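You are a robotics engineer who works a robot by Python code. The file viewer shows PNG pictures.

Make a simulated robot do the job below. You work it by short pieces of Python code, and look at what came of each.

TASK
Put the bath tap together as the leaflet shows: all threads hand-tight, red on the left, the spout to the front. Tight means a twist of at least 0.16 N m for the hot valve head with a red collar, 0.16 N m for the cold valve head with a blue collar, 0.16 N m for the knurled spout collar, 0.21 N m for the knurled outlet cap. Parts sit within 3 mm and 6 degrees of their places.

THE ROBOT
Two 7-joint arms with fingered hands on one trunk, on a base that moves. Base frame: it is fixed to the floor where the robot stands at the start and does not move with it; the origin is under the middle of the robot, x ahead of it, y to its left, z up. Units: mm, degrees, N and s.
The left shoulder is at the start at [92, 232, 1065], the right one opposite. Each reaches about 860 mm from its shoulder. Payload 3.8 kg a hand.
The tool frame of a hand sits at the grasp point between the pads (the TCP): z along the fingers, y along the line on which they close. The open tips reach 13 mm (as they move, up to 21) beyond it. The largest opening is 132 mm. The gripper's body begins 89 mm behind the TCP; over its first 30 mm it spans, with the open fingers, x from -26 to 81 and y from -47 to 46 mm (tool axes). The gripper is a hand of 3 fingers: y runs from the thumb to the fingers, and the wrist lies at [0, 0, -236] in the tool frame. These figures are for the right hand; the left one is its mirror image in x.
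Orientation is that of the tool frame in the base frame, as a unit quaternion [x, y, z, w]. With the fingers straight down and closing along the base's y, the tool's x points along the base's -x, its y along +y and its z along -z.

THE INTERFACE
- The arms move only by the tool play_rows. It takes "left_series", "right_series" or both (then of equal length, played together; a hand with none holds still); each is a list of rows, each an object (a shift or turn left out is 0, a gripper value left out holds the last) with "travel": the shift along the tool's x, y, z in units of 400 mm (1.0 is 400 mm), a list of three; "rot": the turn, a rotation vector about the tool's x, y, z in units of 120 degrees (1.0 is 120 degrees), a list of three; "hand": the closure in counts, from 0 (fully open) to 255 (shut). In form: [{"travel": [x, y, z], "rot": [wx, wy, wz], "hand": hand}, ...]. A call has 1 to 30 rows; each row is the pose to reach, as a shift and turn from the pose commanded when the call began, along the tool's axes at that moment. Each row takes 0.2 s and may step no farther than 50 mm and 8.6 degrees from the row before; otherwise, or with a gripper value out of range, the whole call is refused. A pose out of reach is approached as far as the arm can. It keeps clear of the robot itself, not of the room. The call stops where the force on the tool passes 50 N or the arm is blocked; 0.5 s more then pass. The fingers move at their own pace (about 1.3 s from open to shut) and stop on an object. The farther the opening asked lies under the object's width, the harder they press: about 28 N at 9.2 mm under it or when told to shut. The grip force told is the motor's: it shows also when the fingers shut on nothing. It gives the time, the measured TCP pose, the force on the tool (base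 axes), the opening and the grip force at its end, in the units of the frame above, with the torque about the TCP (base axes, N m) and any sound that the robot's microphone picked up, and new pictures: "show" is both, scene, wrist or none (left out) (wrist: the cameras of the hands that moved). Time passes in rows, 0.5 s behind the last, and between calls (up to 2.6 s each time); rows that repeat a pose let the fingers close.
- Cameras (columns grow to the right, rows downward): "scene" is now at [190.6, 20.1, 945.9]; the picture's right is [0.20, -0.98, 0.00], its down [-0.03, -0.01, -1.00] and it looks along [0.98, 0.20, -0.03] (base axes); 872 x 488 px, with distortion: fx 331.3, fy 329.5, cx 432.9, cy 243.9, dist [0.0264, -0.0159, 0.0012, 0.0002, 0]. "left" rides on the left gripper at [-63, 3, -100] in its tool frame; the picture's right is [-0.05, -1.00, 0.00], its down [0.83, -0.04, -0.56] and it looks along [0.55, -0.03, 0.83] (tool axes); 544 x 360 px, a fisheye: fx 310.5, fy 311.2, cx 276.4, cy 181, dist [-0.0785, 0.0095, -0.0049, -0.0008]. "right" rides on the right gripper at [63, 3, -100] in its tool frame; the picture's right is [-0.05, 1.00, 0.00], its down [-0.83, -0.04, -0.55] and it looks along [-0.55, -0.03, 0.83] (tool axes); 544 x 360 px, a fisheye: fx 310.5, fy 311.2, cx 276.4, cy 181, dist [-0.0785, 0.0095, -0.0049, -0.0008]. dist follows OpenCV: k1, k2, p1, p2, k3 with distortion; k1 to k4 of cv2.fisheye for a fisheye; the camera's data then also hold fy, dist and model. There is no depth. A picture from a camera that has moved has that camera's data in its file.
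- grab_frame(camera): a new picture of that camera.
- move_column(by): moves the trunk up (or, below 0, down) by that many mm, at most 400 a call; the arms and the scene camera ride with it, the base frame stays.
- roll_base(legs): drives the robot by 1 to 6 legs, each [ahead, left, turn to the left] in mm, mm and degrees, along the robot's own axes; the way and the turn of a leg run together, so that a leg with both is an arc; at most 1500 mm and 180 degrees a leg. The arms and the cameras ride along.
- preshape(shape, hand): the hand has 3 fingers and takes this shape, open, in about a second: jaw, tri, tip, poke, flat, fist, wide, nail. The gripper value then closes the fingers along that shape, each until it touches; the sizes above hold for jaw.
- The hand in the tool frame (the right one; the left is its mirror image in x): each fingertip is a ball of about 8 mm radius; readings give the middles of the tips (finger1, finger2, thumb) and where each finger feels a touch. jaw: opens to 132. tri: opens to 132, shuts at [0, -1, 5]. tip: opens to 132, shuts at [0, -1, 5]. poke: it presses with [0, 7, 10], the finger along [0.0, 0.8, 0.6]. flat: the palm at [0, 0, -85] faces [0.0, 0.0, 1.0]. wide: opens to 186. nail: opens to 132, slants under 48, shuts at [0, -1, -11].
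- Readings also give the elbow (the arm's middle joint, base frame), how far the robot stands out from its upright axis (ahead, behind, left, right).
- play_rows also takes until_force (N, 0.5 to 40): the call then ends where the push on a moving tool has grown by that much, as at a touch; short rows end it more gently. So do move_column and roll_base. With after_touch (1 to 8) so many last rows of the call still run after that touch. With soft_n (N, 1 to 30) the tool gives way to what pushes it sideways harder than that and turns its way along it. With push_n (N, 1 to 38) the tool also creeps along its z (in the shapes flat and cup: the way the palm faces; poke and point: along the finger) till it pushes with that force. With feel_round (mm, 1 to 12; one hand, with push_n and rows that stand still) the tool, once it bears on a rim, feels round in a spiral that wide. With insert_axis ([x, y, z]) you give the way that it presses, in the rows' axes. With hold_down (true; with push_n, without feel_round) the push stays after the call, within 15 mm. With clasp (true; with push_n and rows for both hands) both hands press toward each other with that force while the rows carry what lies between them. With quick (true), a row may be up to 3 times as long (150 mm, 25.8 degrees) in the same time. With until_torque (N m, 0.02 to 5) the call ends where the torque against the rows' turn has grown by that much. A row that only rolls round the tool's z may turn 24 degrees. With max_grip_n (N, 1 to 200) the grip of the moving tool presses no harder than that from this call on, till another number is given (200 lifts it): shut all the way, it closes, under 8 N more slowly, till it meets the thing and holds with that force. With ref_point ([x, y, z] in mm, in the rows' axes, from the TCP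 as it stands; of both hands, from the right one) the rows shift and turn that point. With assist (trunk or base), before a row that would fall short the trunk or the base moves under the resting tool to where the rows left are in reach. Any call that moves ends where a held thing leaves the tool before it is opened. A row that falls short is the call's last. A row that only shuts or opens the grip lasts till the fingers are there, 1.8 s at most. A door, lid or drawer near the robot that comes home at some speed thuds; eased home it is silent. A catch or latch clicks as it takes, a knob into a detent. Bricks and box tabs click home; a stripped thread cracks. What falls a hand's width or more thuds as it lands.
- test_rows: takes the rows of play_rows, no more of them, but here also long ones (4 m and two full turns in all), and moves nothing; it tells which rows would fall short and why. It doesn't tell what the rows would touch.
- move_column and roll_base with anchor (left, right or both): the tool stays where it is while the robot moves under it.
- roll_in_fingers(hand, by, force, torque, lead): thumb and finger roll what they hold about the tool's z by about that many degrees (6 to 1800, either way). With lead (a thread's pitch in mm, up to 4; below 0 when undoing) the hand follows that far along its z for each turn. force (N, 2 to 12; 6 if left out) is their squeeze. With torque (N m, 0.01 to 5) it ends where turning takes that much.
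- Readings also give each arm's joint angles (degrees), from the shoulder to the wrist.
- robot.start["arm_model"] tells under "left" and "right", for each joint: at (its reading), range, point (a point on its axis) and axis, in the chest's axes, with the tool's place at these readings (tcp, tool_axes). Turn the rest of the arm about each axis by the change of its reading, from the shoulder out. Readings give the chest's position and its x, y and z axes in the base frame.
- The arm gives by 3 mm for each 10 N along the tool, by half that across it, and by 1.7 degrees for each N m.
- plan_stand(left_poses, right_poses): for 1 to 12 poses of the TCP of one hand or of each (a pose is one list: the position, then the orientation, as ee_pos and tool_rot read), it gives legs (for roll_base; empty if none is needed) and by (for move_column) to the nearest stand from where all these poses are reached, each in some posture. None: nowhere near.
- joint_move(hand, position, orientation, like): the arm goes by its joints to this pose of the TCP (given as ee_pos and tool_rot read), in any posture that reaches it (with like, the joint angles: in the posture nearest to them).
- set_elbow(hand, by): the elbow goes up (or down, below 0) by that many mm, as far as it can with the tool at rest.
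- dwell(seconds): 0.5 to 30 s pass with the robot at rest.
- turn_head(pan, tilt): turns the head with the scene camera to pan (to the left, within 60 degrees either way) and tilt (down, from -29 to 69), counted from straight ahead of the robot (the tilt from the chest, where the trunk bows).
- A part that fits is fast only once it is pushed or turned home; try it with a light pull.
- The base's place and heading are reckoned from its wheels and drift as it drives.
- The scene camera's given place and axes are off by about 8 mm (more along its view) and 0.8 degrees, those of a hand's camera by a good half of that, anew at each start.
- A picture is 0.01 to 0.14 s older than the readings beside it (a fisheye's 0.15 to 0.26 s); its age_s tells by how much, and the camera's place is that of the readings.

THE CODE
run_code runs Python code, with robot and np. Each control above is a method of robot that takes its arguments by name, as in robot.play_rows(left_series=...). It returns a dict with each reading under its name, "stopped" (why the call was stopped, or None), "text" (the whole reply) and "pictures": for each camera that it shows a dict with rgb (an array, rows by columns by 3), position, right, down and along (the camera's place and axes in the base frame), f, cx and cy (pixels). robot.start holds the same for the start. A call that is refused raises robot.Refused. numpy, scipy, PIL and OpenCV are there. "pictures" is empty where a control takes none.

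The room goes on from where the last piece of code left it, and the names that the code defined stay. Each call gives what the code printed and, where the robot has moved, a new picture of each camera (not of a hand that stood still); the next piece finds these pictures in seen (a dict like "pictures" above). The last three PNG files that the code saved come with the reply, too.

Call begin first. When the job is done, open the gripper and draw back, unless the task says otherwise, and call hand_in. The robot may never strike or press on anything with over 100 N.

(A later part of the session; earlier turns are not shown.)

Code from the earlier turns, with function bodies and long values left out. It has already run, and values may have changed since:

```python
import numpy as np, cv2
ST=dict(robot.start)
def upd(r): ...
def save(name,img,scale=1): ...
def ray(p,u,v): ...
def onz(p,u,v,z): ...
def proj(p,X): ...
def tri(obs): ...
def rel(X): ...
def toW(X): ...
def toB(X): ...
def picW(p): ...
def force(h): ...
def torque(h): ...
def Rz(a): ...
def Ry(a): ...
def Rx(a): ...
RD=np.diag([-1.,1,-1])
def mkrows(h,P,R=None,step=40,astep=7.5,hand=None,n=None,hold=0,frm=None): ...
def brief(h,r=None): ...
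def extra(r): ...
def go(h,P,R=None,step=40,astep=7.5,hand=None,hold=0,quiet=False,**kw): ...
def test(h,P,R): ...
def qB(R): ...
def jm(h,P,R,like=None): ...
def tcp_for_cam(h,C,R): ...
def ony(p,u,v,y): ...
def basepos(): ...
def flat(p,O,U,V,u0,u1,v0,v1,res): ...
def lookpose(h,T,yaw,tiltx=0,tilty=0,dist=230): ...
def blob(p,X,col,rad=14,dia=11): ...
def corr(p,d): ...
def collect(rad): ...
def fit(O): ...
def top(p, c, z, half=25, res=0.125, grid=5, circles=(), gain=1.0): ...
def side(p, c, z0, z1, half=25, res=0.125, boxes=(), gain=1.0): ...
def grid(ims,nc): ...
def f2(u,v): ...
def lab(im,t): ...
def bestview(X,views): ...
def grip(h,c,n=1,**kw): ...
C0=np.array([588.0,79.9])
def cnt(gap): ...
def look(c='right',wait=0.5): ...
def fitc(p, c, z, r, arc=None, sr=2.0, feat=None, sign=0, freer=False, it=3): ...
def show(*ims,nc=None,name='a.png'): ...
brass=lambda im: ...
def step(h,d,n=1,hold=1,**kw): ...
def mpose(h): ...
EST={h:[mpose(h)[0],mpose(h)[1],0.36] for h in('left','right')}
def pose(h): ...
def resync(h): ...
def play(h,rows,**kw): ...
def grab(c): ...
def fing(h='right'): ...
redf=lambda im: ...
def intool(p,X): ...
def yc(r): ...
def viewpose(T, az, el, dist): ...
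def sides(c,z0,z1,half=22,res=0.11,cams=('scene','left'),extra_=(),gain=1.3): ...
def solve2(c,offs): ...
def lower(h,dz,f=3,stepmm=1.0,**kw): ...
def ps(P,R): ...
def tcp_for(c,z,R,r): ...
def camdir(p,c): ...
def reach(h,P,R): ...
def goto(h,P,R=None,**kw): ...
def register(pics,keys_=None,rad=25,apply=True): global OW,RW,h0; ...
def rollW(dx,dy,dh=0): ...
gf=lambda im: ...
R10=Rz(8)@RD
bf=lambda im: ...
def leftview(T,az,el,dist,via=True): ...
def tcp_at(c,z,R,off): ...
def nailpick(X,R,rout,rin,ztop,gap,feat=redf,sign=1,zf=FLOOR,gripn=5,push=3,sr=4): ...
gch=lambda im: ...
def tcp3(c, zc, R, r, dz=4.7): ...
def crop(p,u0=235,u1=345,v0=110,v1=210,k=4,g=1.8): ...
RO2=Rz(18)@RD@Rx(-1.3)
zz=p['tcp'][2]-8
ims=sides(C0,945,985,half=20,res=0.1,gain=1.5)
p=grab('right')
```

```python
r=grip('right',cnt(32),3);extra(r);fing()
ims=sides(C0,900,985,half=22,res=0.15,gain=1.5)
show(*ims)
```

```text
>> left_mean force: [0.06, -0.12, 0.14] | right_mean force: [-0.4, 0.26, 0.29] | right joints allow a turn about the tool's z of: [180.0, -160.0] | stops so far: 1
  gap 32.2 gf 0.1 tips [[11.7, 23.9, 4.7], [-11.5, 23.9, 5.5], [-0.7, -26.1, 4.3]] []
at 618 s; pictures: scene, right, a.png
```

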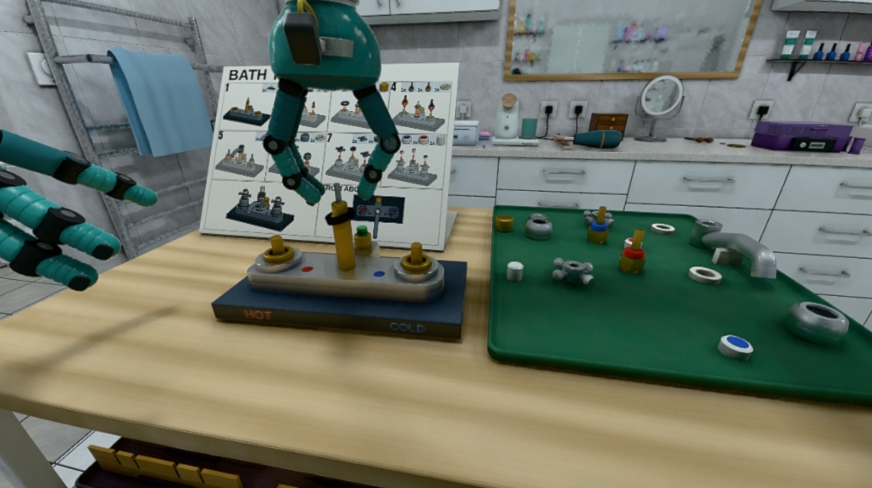

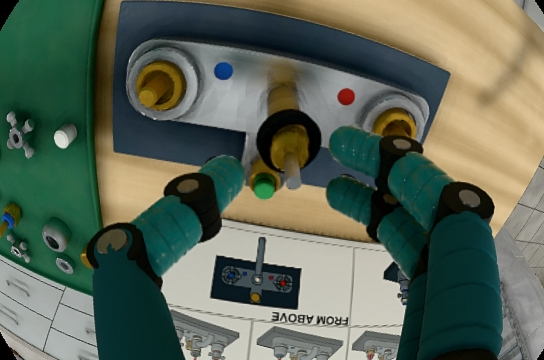

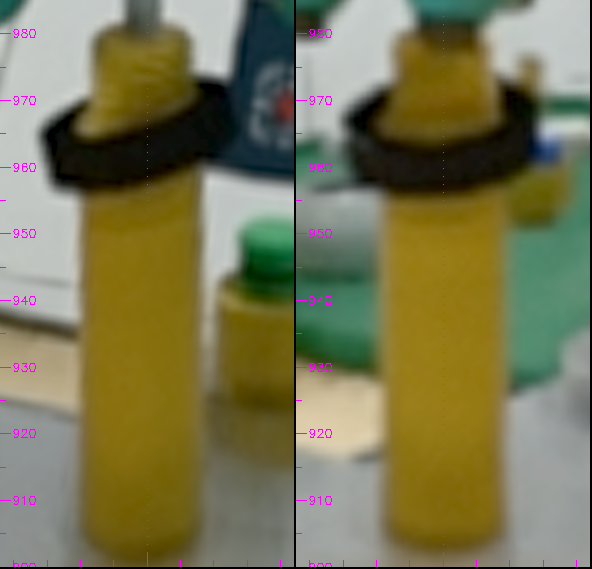

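```python
print(pose('right')[0],mpose('right')[0]);resync('right')
R18=Rz(18)@RD
CP=np.array([587.2,80.3])
grip('right',cnt(40))
p=look()
c,rr,e=fitc(p,CP,999.5,3,sr=2);print('pin',c,e)
goto('right',tcp3(c,985,R18,9),R18,step=6)
goto('right',tcp3(c,944,R18,9),R18,step=5)
grip('right',cnt(18.5),2);fing()
p=look()
show(*sides(C0,925,985,half=30,res=0.15,gain=1.5),crop(p))
```

```text
[588.82  79.85 996.6 ] [588.95  79.89 996.8 ]
pin [588.18  81.84] 0.10175053617789043
  gap 18.0 gf 0.0 tips [[11.6, 18.2, 5.5], [-11.6, 17.3, 6.3], [-0.2, -18.0, 3.7]] []
at 626 s; pictures: scene, right, a.png
```

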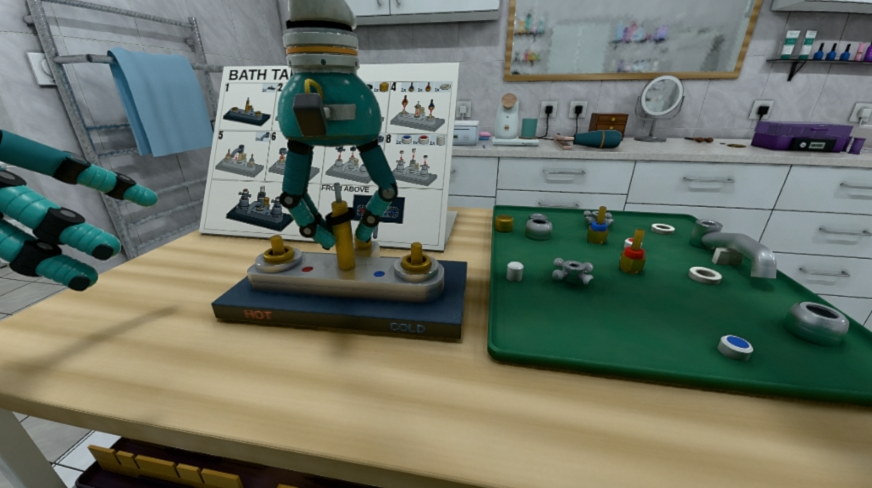

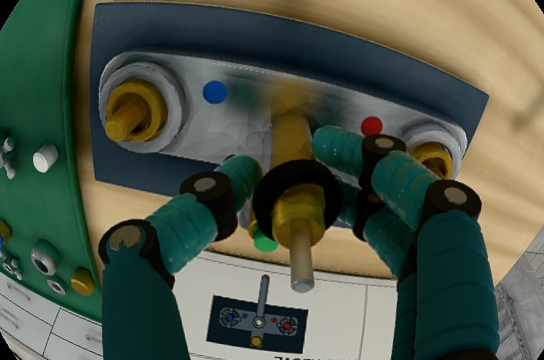

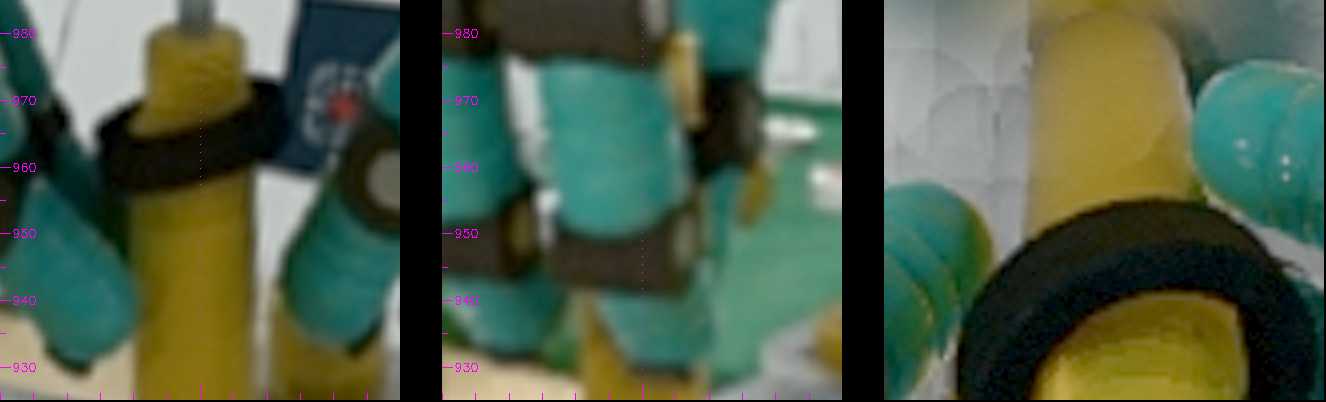

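```python
grip('right',cnt(15.3),2);fing()
r=go('right',pose('right')[0]+[0,0,14],step=1.0,until_force=3,hold=2);fing()
p=look()
show(*sides(C0,935,995,half=30,res=0.15,gain=1.5),crop(p))
```

```text
gap 15.9 gf 0.0 tips [[12.8, 16.1, 4.5], [-11.6, 14.9, 4.9], [-0.5, -16.2, 3.5]] ['right_touch: [[7.4, 11.1, 5.3], -, -]']
right p [589.4   79.05 963.1 ] z [-0. -0. -1.] y [-0.31  0.95 -0.  ] F [ 0.04  0.67 -1.2 ] T [ 0.02 -0.03  0.  ] gap 15.3 gf 0.1 stop None
  >> left_mean force: [0.49, -0.35, -0.21] | right_mean force: [0.96, -0.47, -0.79] | right_touch: [[7.2, 11.4, 4.3], -, -] | right joints allow a turn about the tool's z of: [180.0, -160.0] | stops so far: 1
  gap 15.3 gf 0.1 tips [[11.5, 15.7, 6.0], [-11.7, 16.4, 5.0], [-0.5, -16.2, 3.5]] ['right_touch: [[7.2, 11.4, 4.3], -, -]']
at 632 s; pictures: scene, right, a.png
```

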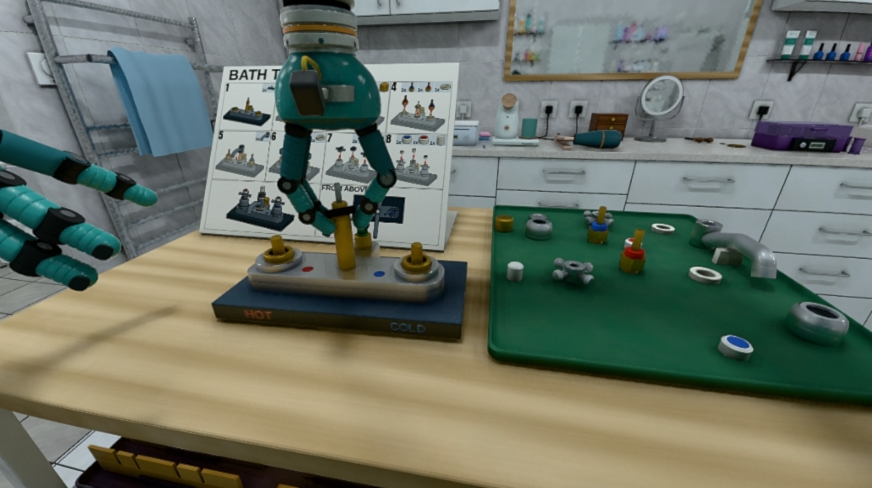

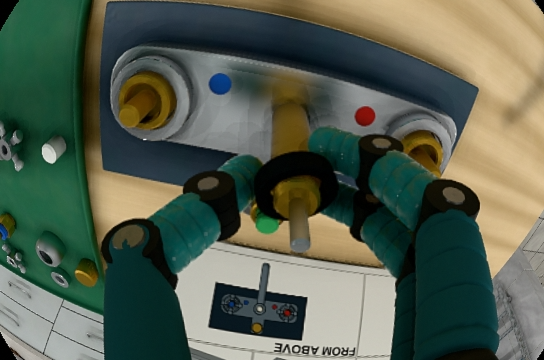

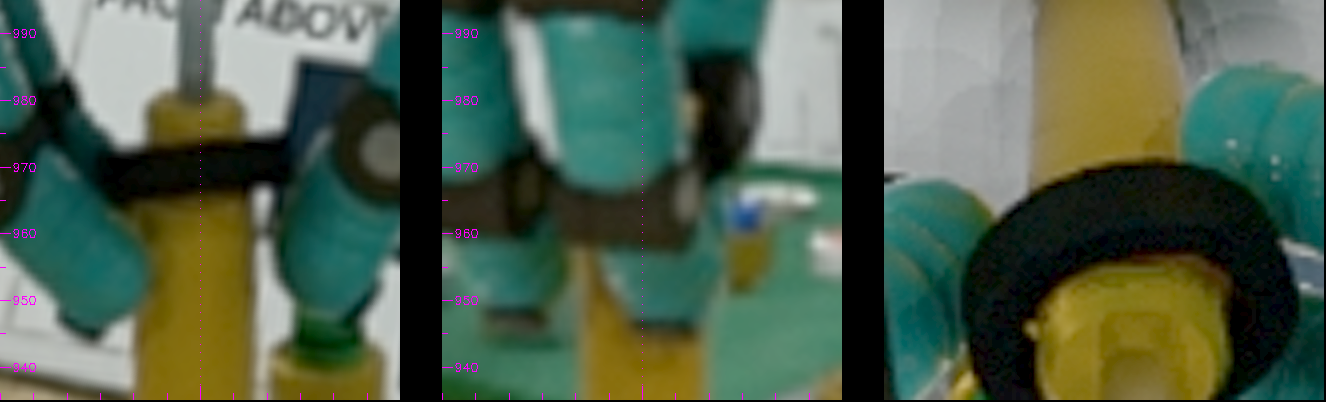

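```python
step('right',[-0.6,0.5,0])
r=lower('right',16,f=3,stepmm=1.0);fing()
p=look()
show(*sides(C0,925,985,half=30,res=0.15,gain=1.5),crop(p))
```

```text
lower: from 963.1 to 946.9 (aim 947.1) F [-1.5  0.4 -0.3] T [-0.   -0.01  0.01] gap 15.4 | None
  gap 15.4 gf 0.1 tips [[11.7, 17.3, 6.3], [-11.7, 16.4, 5.0], [-0.5, -16.2, 3.5]] ['right_touch: [[7.0, 11.4, 6.3], -, -]']
at 637 s; pictures: scene, right, a.png
```

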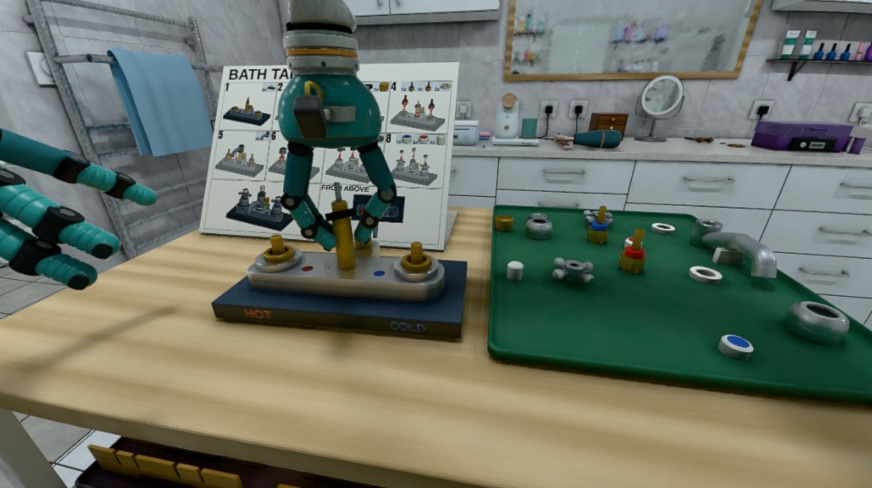

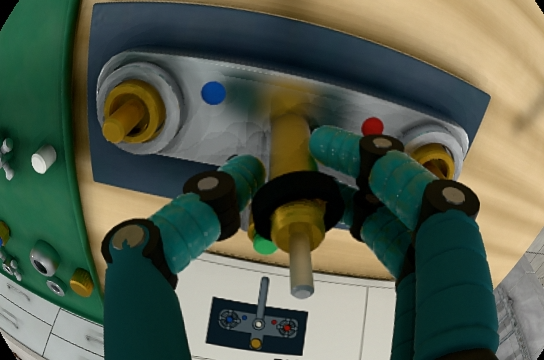

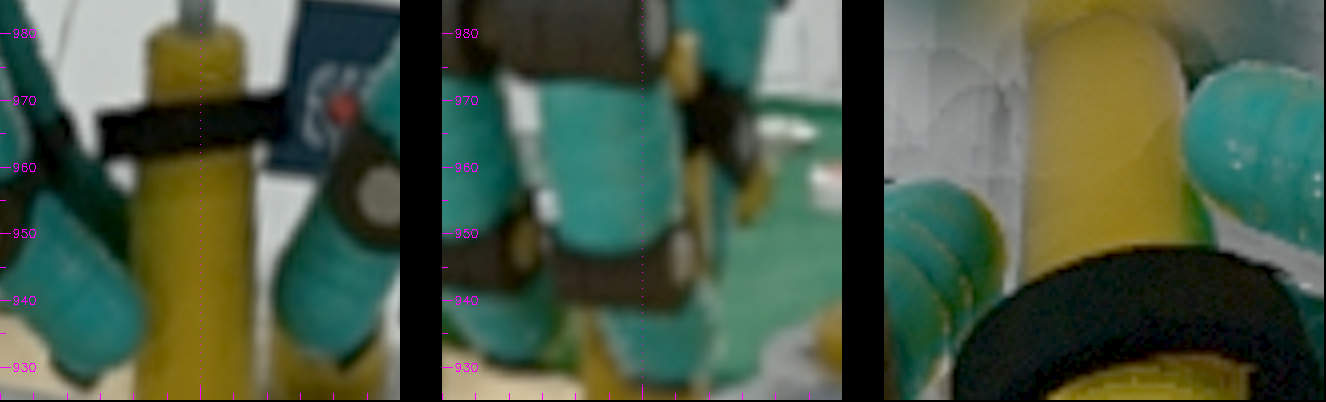

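```python
grip('right',cnt(26),1)
RC=Rz(-40)@RD
CP=np.array([587.3,81.0])
goto('right',tcp3(CP,938,RC,9),RC,step=4,astep=5)
p=look()
c,rr,e=fitc(p,CP,999.5,3,sr=2.5);print('pin',c,e,intool(p,np.r_[c,999.5]))
goto('right',tcp3(c,944,RC,9),RC,step=4)
grip('right',cnt(16.5),2);fing();brief('right')
ims=sides(C0,940,985,half=22,res=0.15,gain=1.5)
for dz in (5,2,2):
    step('right',[0,0,dz],n=3);fing();print(pose('right')[0])
    ims+=sides(C0,940,985,half=22,res=0.15,gain=1.5)
show(*ims,nc=4)
```

```text
pin [586.66  80.85] 0.19895655099107526 [  0.73   2.63 -56.66]
  gap 18.1 gf 0.2 tips [[11.5, 15.7, 4.9], [-11.6, 15.9, 4.8], [0.1, -17.9, 3.4]] []
right p [585.17  79.33 948.92] z [-0.  0. -1.] y [0.64 0.77 0.  ] F [ 0.89  0.76 -0.3 ] T [-0.04 -0.    0.01] gap 18.1 gf 0.2 stop None
  gap 18.8 gf 0.0 tips [[11.5, 15.7, 4.9], [-11.6, 15.9, 4.8], [0.1, -17.9, 3.4]] []
[584.71  79.34 953.77]
  gap 18.8 gf 0.2 tips [[11.5, 15.7, 4.9], [-11.6, 15.9, 4.8], [0.1, -17.9, 3.4]] []
[584.87  79.61 955.5 ]
  gap 18.8 gf 0.1 tips [[11.5, 15.7, 4.9], [-11.6, 15.9, 4.8], [0.1, -17.9, 3.4]] []
[584.66  79.88 957.48]
at 650 s; pictures: scene, right, a.png
```

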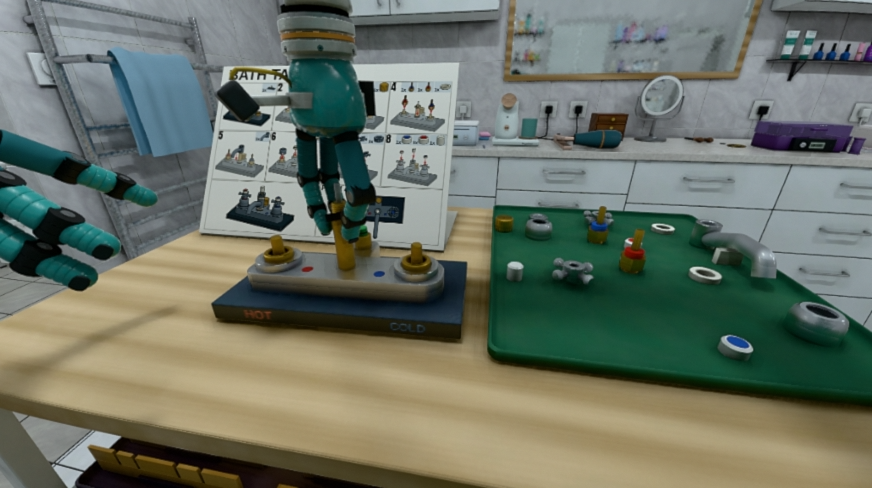

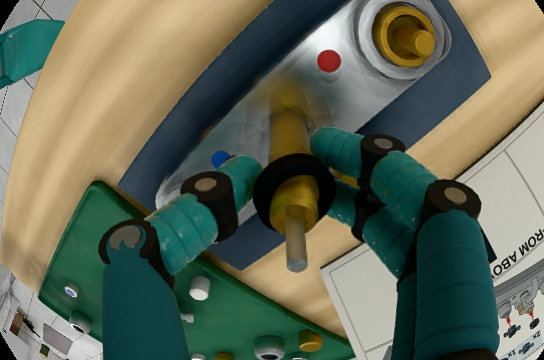

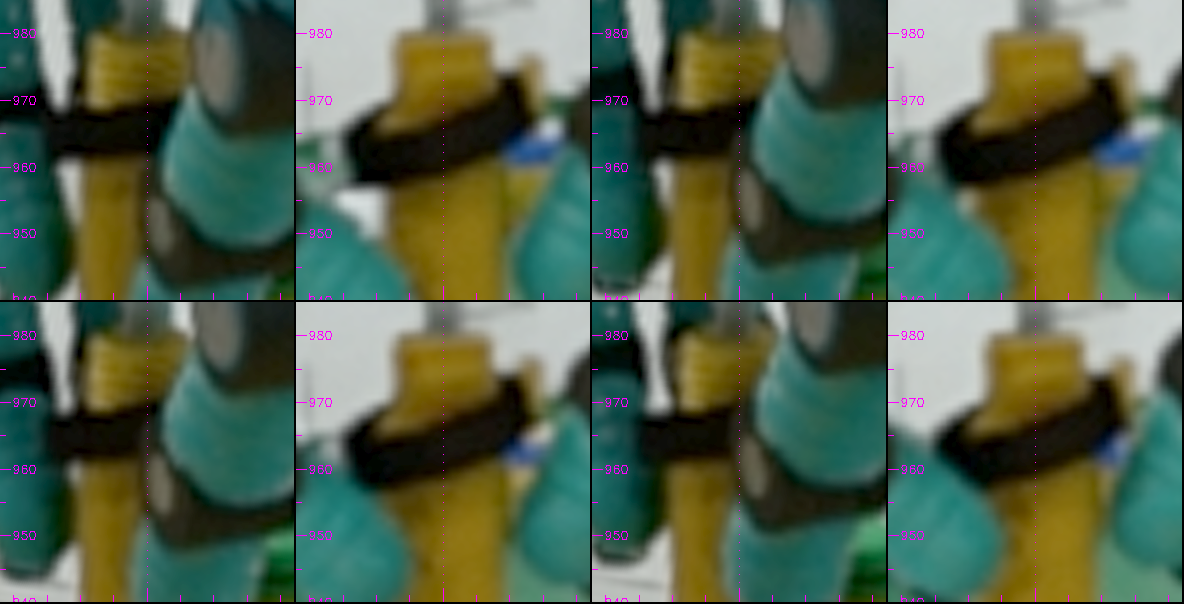

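```python
ims=[]
for dz in (1.5,1.5,1.5):
    step('right',[-0.15,-0.15,dz],n=3);print(pose('right')[0],ST['right_fingertips'])
    ims+=sides(C0,945,985,half=22,res=0.15,gain=1.5,cams=('left',))
show(*ims)
```

```text
[584.66  79.69 958.83] [[12.4, 15.2, 4.2], [-12.6, 15.3, 4.1], [-0.2, -15.6, 3.2]]
[584.01  79.5  960.4 ] [[11.4, 15.1, 5.4], [-12.1, 16.6, 5.5], [0.1, -17.8, 4.6]]
[583.45  80.74 971.1 ] [[11.4, 15.1, 5.4], [-12.3, 15.8, 5.9], [-0.1, -18.6, 4.9]]
at 655 s; pictures: scene, right, a.png
```

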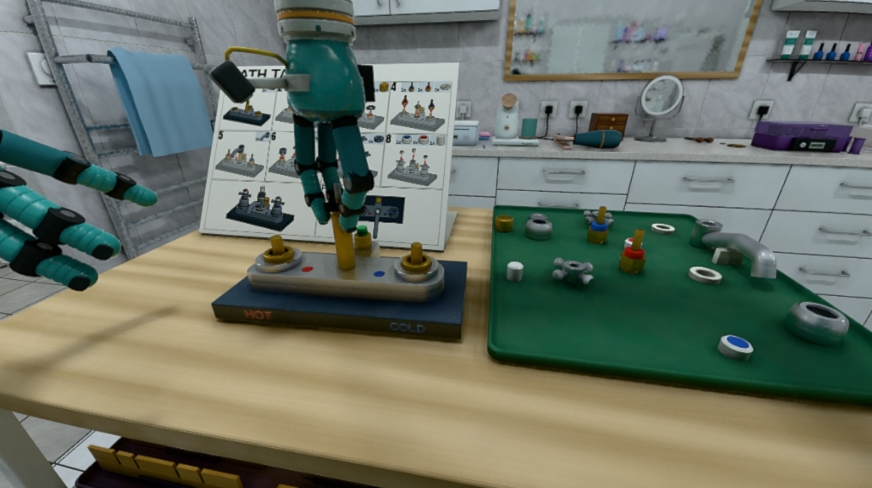

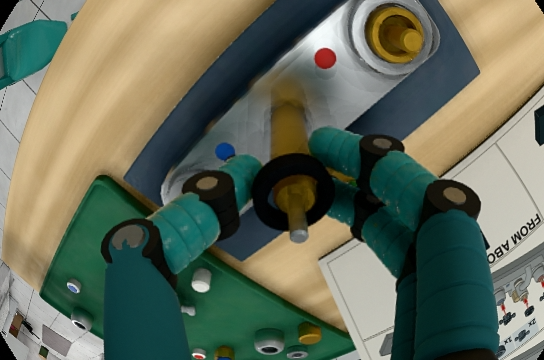

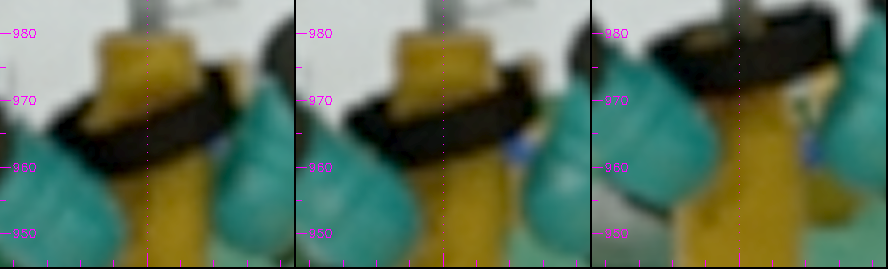

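```python
print(ST['text'])
r=upd(robot.dwell(seconds=1));print(mpose('right')[0],pose('right')[0],r['chest position'],r['right_joint angles'])
```

```text
clock: 654.8
left_ee_pos: [1192.7, -71.8, 993.1]
left_tool_rot: [0.176, 0.902, 0.075, -0.387]
left_force: [-0.9, -0.1, -0.3]
left_mean force: [-0.16, -0.03, -0.2]
left_wrist_torque: [-0.01, -0.01, -0.01]
left_finger_gap: 131.9
left_finger_force: 0.1
left_shape: jaw
left_fingertips: [[-11.7, 73.9, 5.4], [12.2, 73.2, 4.9], [0.1, -74.9, 4.0]]
left_joint angles: [83.3, 38.1, -68.4, 67.3, -53.9, 65.6, 23.3]
left_elbow: [1579.1, 55.7, 1164.9]
right_ee_pos: [1037.6, -11.5, 971.0]
right_tool_rot: [0.996, -0.086, 0.001, 0.006]
right_force: [0.1, 0.1, -0.5]
right_mean force: [-0.11, 0.09, -0.18]
right_wrist_torque: [0.04, 0.02, -0.01]
right_finger_gap: 16.4
right_finger_force: 0.0
right_shape: tip
right_fingertips: [[11.4, 15.1, 5.4], [-12.3, 15.8, 5.9], [-0.1, -18.6, 4.9]]
right_joint angles: [94.7, 58.3, -85.2, 93.4, 99.0, -79.7, 53.5]
right_elbow: [855.4, 225.0, 1251.3]
trunk travel left (down, up): [-484.0, -3.0]
robot x, y, heading: [1308.0, 437.4, -99.9]
stands out: [615.0, 280.0, 400.0, 485.0]
chest position: [1314.0, 460.2, 1184.7]
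chest axes: [[-0.1711, -0.9793, -0.1078], [0.9851, -0.1721, 0.0], [-0.0185, -0.1062, 0.9942]]
head pan, tilt: [-39.9, 24.9]
stops so far: 1
[583.54  80.69 970.9 ] [583.45  80.74 971.1 ] [1314.0, 460.2, 1184.7] [94.7, 58.3, -85.2, 93.4, 99.0, -79.7, 53.5]
at 656 s; pictures: scene
```

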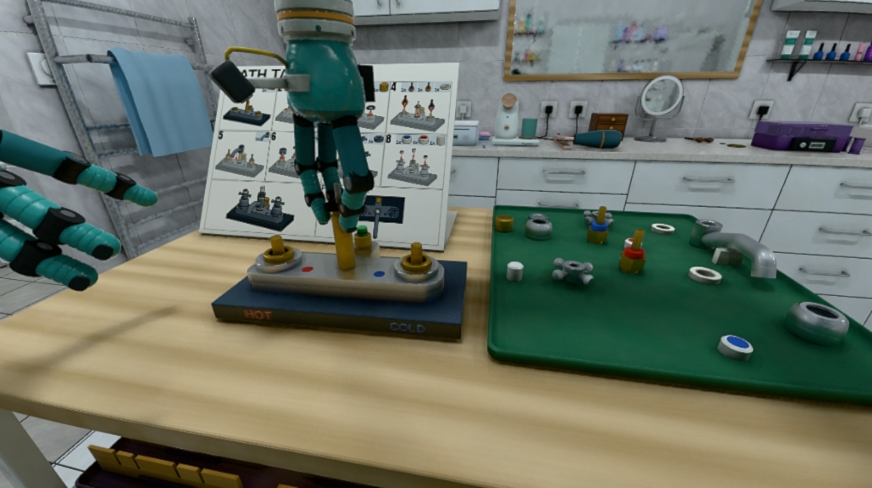

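```python
_play=play
def play(h,rows,**kw):
    P,R,v=EST[h];Pp=P+R@(np.array(rows[-1].get('travel',[0,0,0]))*400)
    r=_play(h,rows,**kw)
    Pm=mpose(h)[0]
    if not r['stopped'] and np.linalg.norm(Pm-Pp)>3.5+0.015*np.linalg.norm(Pp-P) and not any(k in kw for k in('push_n','soft_n','ref_point','assist')):
        print('!! off by',Pm-Pp);extra(r)
    return r
ims=[]
for dz in (5,4,3,3,4):
    r=step('right',[0,0,-dz],n=4);print(pose('right')[0],r['stopped'])
    ims+=sides(C0,940,985,half=22,res=0.15,gain=1.5,cams=('left',))
show(*ims)
```

```text
[582.9   80.1  966.36] None
[583.35  80.11 962.63] None
[583.26  80.26 958.96] None
[583.15  80.6  955.84] None
[583.17  80.39 951.65] None
at 664 s; pictures: scene, right, a.png
```

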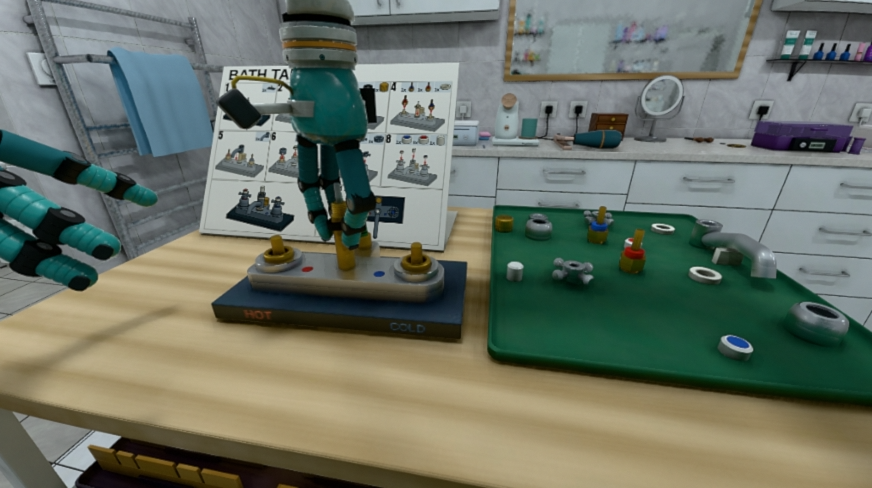

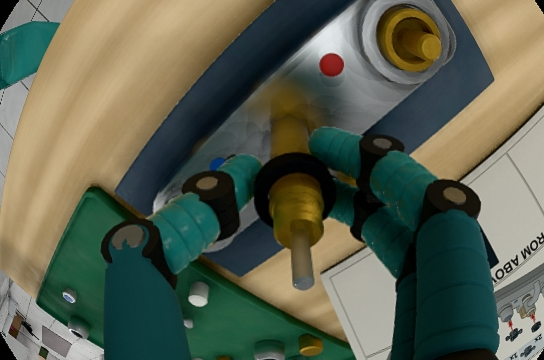

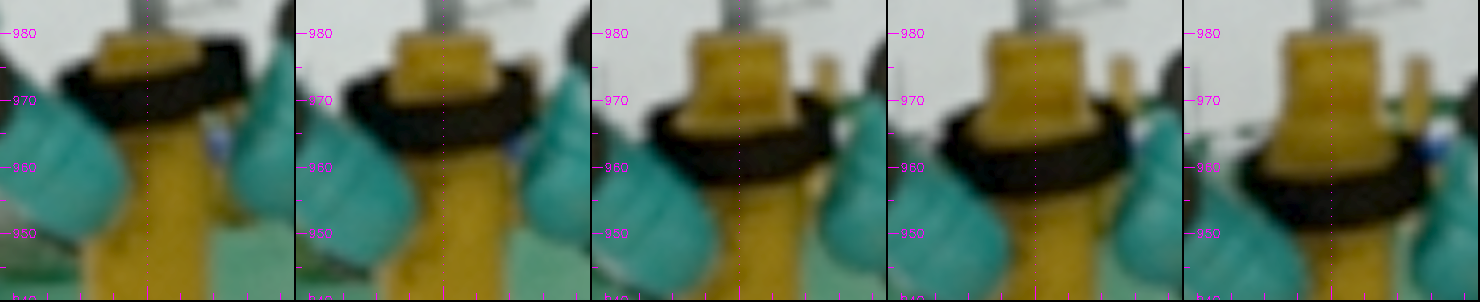

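```python
r=lower('right',26,f=4,stepmm=1.0);fing()
ims=sides(C0,895,950,half=25,res=0.15,gain=1.5,cams=('left',))
grip('right',cnt(38),3)
ims+=sides(C0,895,950,half=25,res=0.15,gain=1.5)
show(*ims)
```

```text
lower: from 951.7 to 925.9 (aim 925.7) F [ 0.41 -0.7  -0.4 ] T [-0.    0.01 -0.02] gap 16.3 | None
  gap 16.3 gf 0.0 tips [[11.4, 15.1, 5.4], [-12.3, 15.8, 5.9], [-0.1, -18.6, 4.9]] []
at 672 s; pictures: scene, right, a.png
```

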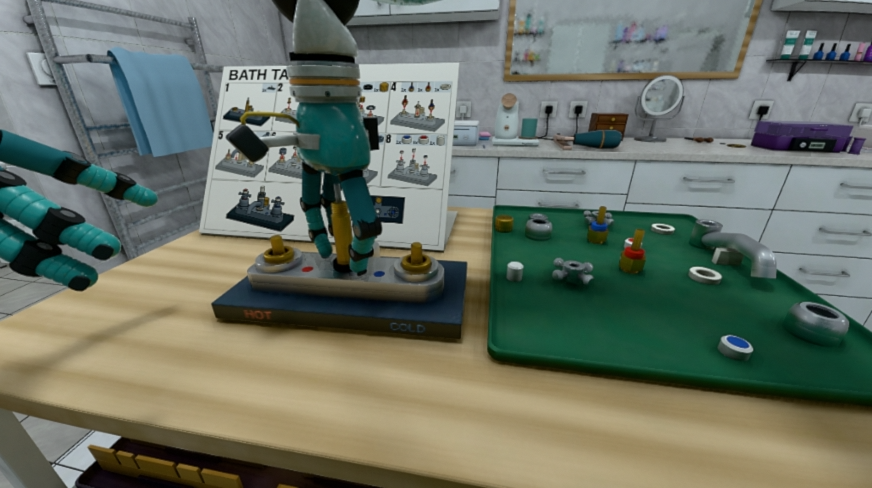

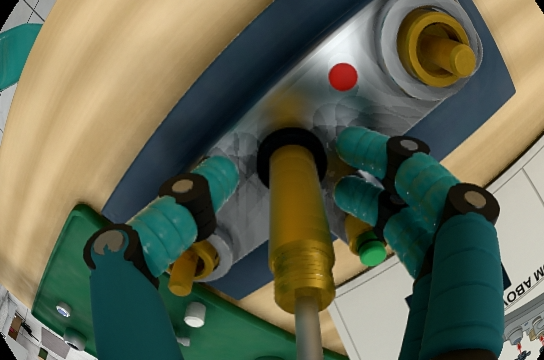

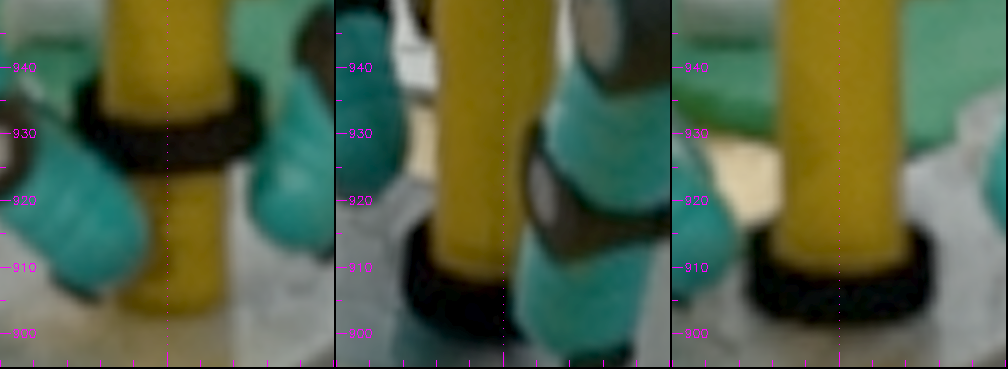

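```python
go('right',pose('right')[0]+[0,0,110],step=8,quiet=True)
goto('right',[680,-120,1040],RD,step=25)
X=np.array([825.5,-96.])
for y in (105,95,85): print(y,reach('right',tcp3(X,882,Rz(y)@RD,14.5),Rz(y)@RD))
goto('right',[800,-130,990],Rz(60)@RD,step=20)
p=look()
show(top(p,X,888,half=60,res=0.2,grid=10,circles=(14.5,),gain=1.4))
```

```text
!! off by [ 1.03  3.38 -8.3 ]
  >> right joints allow a turn about the tool's z of: [180.0, -160.0] | stops so far: 1
105 (True, 'every row is in reach')
95 (True, 'every row is in reach')
85 (True, 'every row is in reach')
at 683 s; pictures: scene, right, a.png
```

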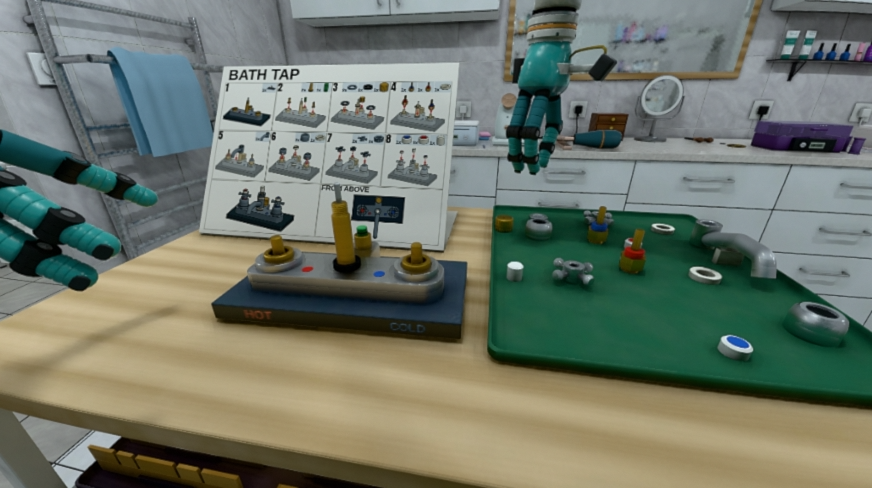

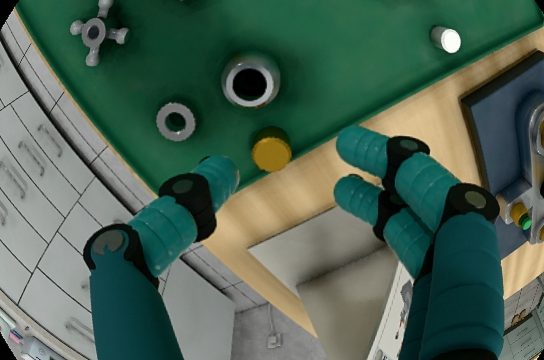

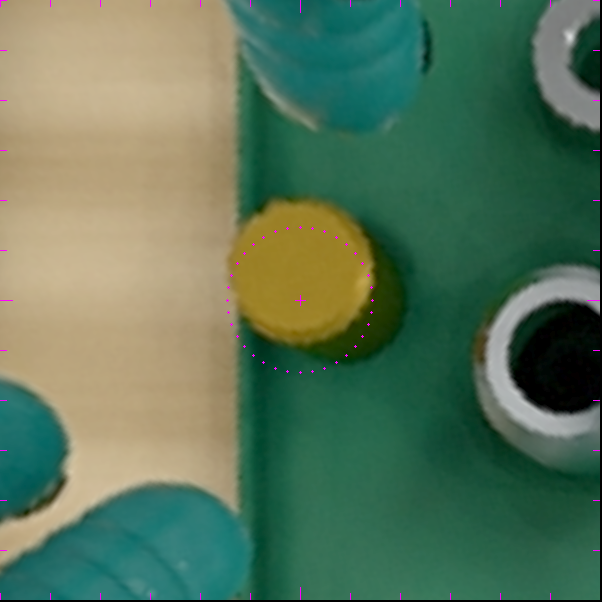

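```python
X=np.array([830,-96.5]);RK=Rz(103)@RD
grip('right',cnt(38))
goto('right',tcp3(X,950,RK,14.5),RK,step=15)
goto('right',tcp3(X,905,RK,14.5),RK,step=8)
p=look()
c,rr,e=fitc(p,X,888,14.3,feat=redf,sign=-1,sr=3.5,freer=True,arc=(camdir(p,X)+180,100));print(c,rr,e)
show(top(p,c,888,half=40,res=0.16,circles=(rr,),gain=1.4),side(grab('scene'),c,855,925,half=40,res=0.16,gain=1.4))
```

```text
[832.47 -95.68] 14.515059426832558 0.28418013540191167
at 689 s; pictures: scene, right, a.png
```

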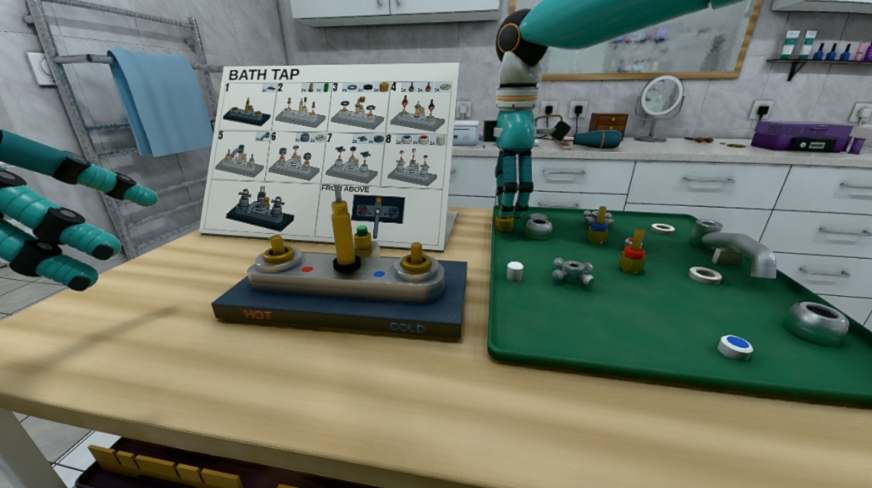

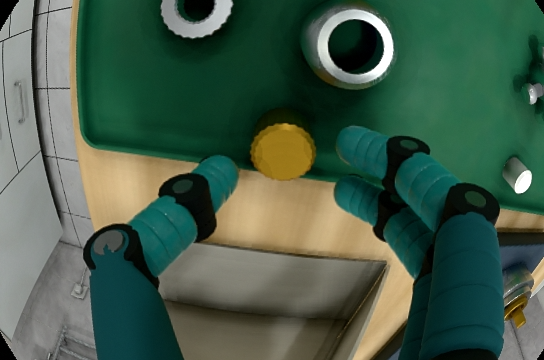

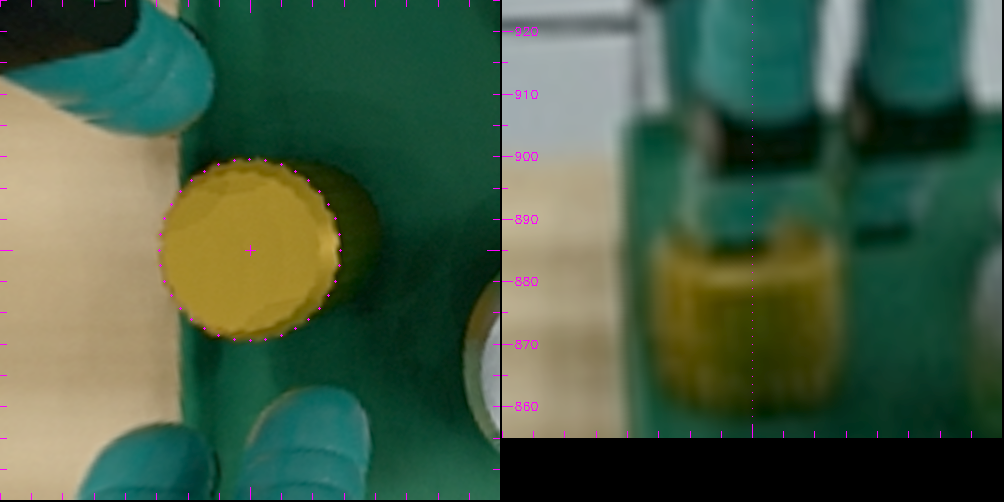

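```python
c,rr,e=fitc(p,c,887,14.5,feat=redf,sign=-1,sr=2,arc=(camdir(p,X)+180,100));print(c,e)
X=c.copy()
grip('right',cnt(35))
goto('right',tcp3(X,890,RK,14.5),RK,step=5)
r=lower('right',10.5,f=3,stepmm=1.5)
p=look()
c,rr,e=fitc(p,X,887,14.5,feat=redf,sign=-1,sr=2,arc=(camdir(p,X)+180,70));print(c,e,intool(p,np.r_[c,887]),yc(14.5))
assert not r['stopped']
goto('right',tcp3(c,880,RK,14.5),RK,step=5)
r=grip('right',255,3,max_grip_n=8);fing()
go('right',pose('right')[0]+[0,0,40],step=8,quiet=True);fing()
p1=look()
zz=p1['tcp'][2]+2.3
c2,rr,e=fitc(p1,p1['tcp'],zz,14.5,feat=redf,sign=-1,sr=3,arc=(camdir(p,X)+180,60));print(c2,e,intool(p1,np.r_[c2,zz]))
show(top(p,c,887,half=30,res=0.15,circles=(14.5,),gain=1.4),top(p1,c2,zz,half=30,res=0.15,circles=(14.5,),gain=1.4))
```

```text
[832.28 -94.86] 0.3089299303150209
lower: from 894.6 to 883.9 (aim 884.1) F [ 0.31 -0.06  0.3 ] T [0.   0.04 0.01] gap 34.2 | None
[832.28 -95.46] 0.29876990578247764 [ 1.12  1.21 -3.05] 1.5722986914736452
  gap 19.8 gf 5.7 tips [[12.1, 18.7, 5.0], [-11.9, 19.8, 6.0], [-0.6, -19.6, 3.8]] ['right_touch: [[7.6, 13.5, 5.4], [-8.4, 15.1, 6.2], [0.0, -11.8, 3.6]]']
  gap 19.9 gf 7.9 tips [[12.1, 18.7, 5.0], [-11.9, 19.8, 6.0], [-0.6, -19.6, 3.8]] ['right_touch: [[7.8, 12.9, 5.2], [-8.1, 15.2, 5.6], [-0.5, -12.1, 4.1]]']
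[832.2  -96.08] 0.16330222283296666 [-0.04  1.76 -2.29]
at 698 s; pictures: scene, right, a.png
```

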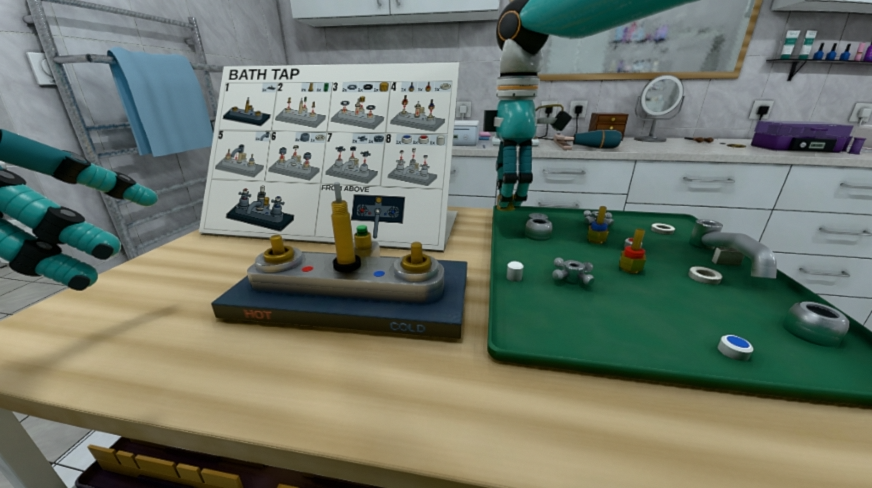

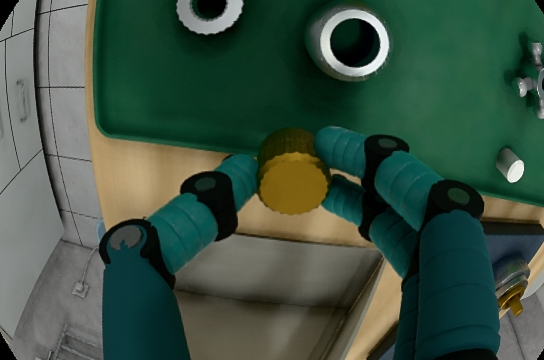

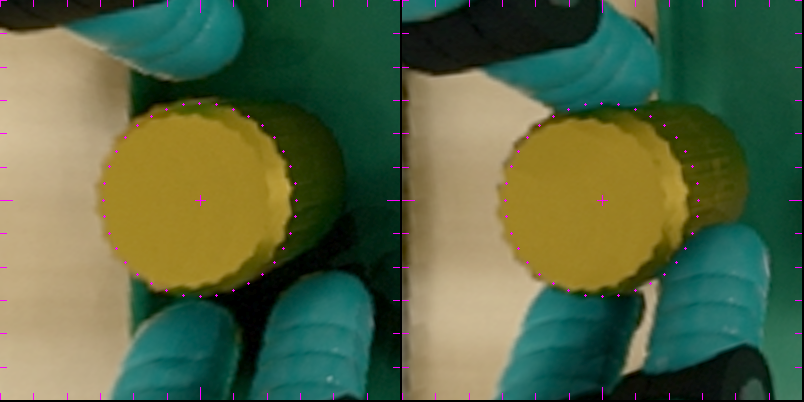

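```python
HO=np.array([641.0,82.4])
goto('right',[790,-130,1000],Rz(80)@RD,step=15)
goto('right',[670,-60,1050],R10,step=20)
leftview([HO[0],HO[1],928],133,15,275)
goto('right',tcp_for(HO,1045,R10,14.5),R10,step=20)
goto('right',tcp_for(HO,957,R10,14.5),R10,step=10);fing()
show(*sides(HO,905,965,half=24,res=0.11,gain=1.4))
```

```text
!! off by [-0.63  3.01  9.  ]
  >> right_touch: [[8.1, 13.5, 4.2], [-8.0, 15.3, 4.8], [-0.4, -12.0, 4.6]] | left joints allow a turn about the tool's z of: [200.0, -190.0] | stops so far: 1
!! off by [-2.63 -4.05 -0.8 ]
  >> right_touch: [[8.5, 11.0, 4.7], [-7.6, 15.2, 5.3], [0.1, -12.0, 3.7]] | right joints allow a turn about the tool's z of: [180.0, -160.0] | stops so far: 1
  gap 19.5 gf 8.1 tips [[12.4, 18.2, 5.1], [-12.1, 18.8, 4.4], [-0.6, -19.6, 3.8]] ['right_touch: [[8.1, 11.6, 4.2], [-7.6, 14.0, 4.5], [-0.5, -12.4, 3.6]]']
at 719 s; pictures: scene, right, left, a.png
```

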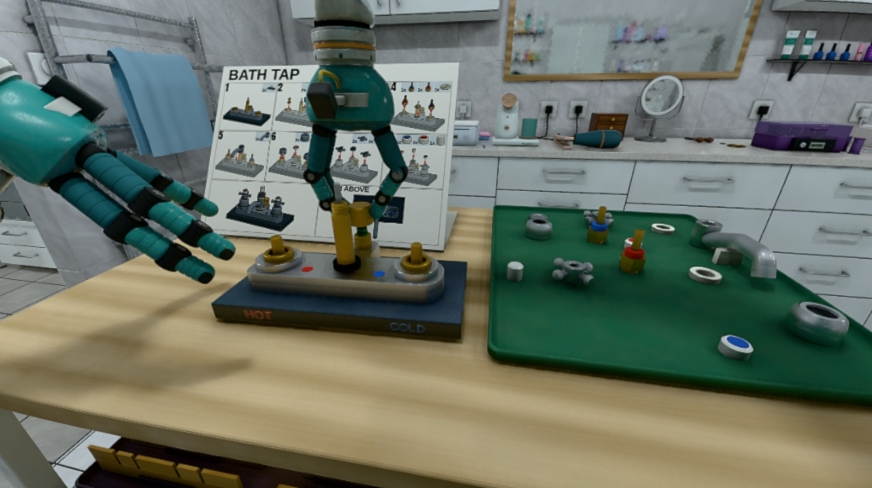

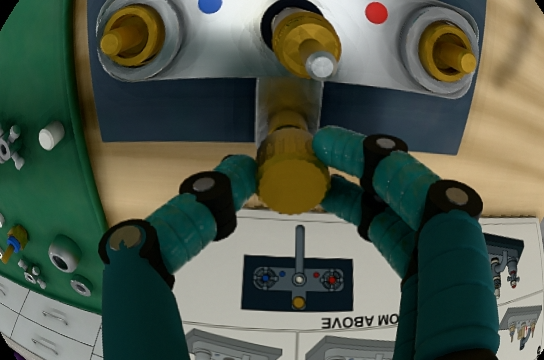

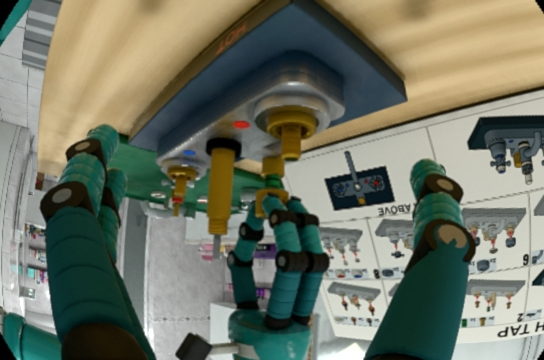

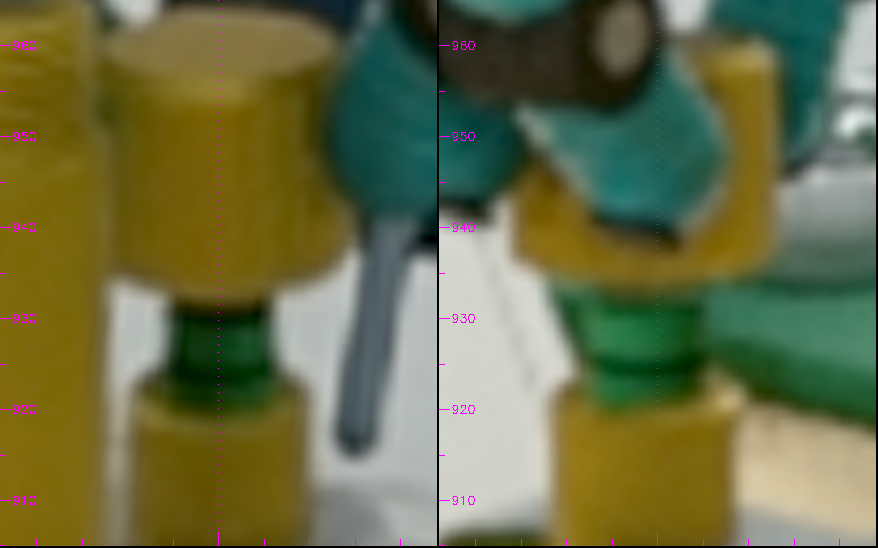

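```python
d=solve2(HO,{'scene':0.35,'left':0.3});print(d)
step('right',[-d[0],-d[1],0])
r=lower('right',11,f=2.5,stepmm=1.0)
ims=sides(HO,905,955,half=24,res=0.12,gain=1.4)
show(*ims)
```

```text
[-0.04 -0.4 ]
lower: from 957.2 to 946.7 (aim 946.2) F [ 0.31 -0.87 -0.4 ] T [ 0.03  0.01 -0.01] gap 19.5 | None
at 722 s; pictures: scene, right, a.png
```

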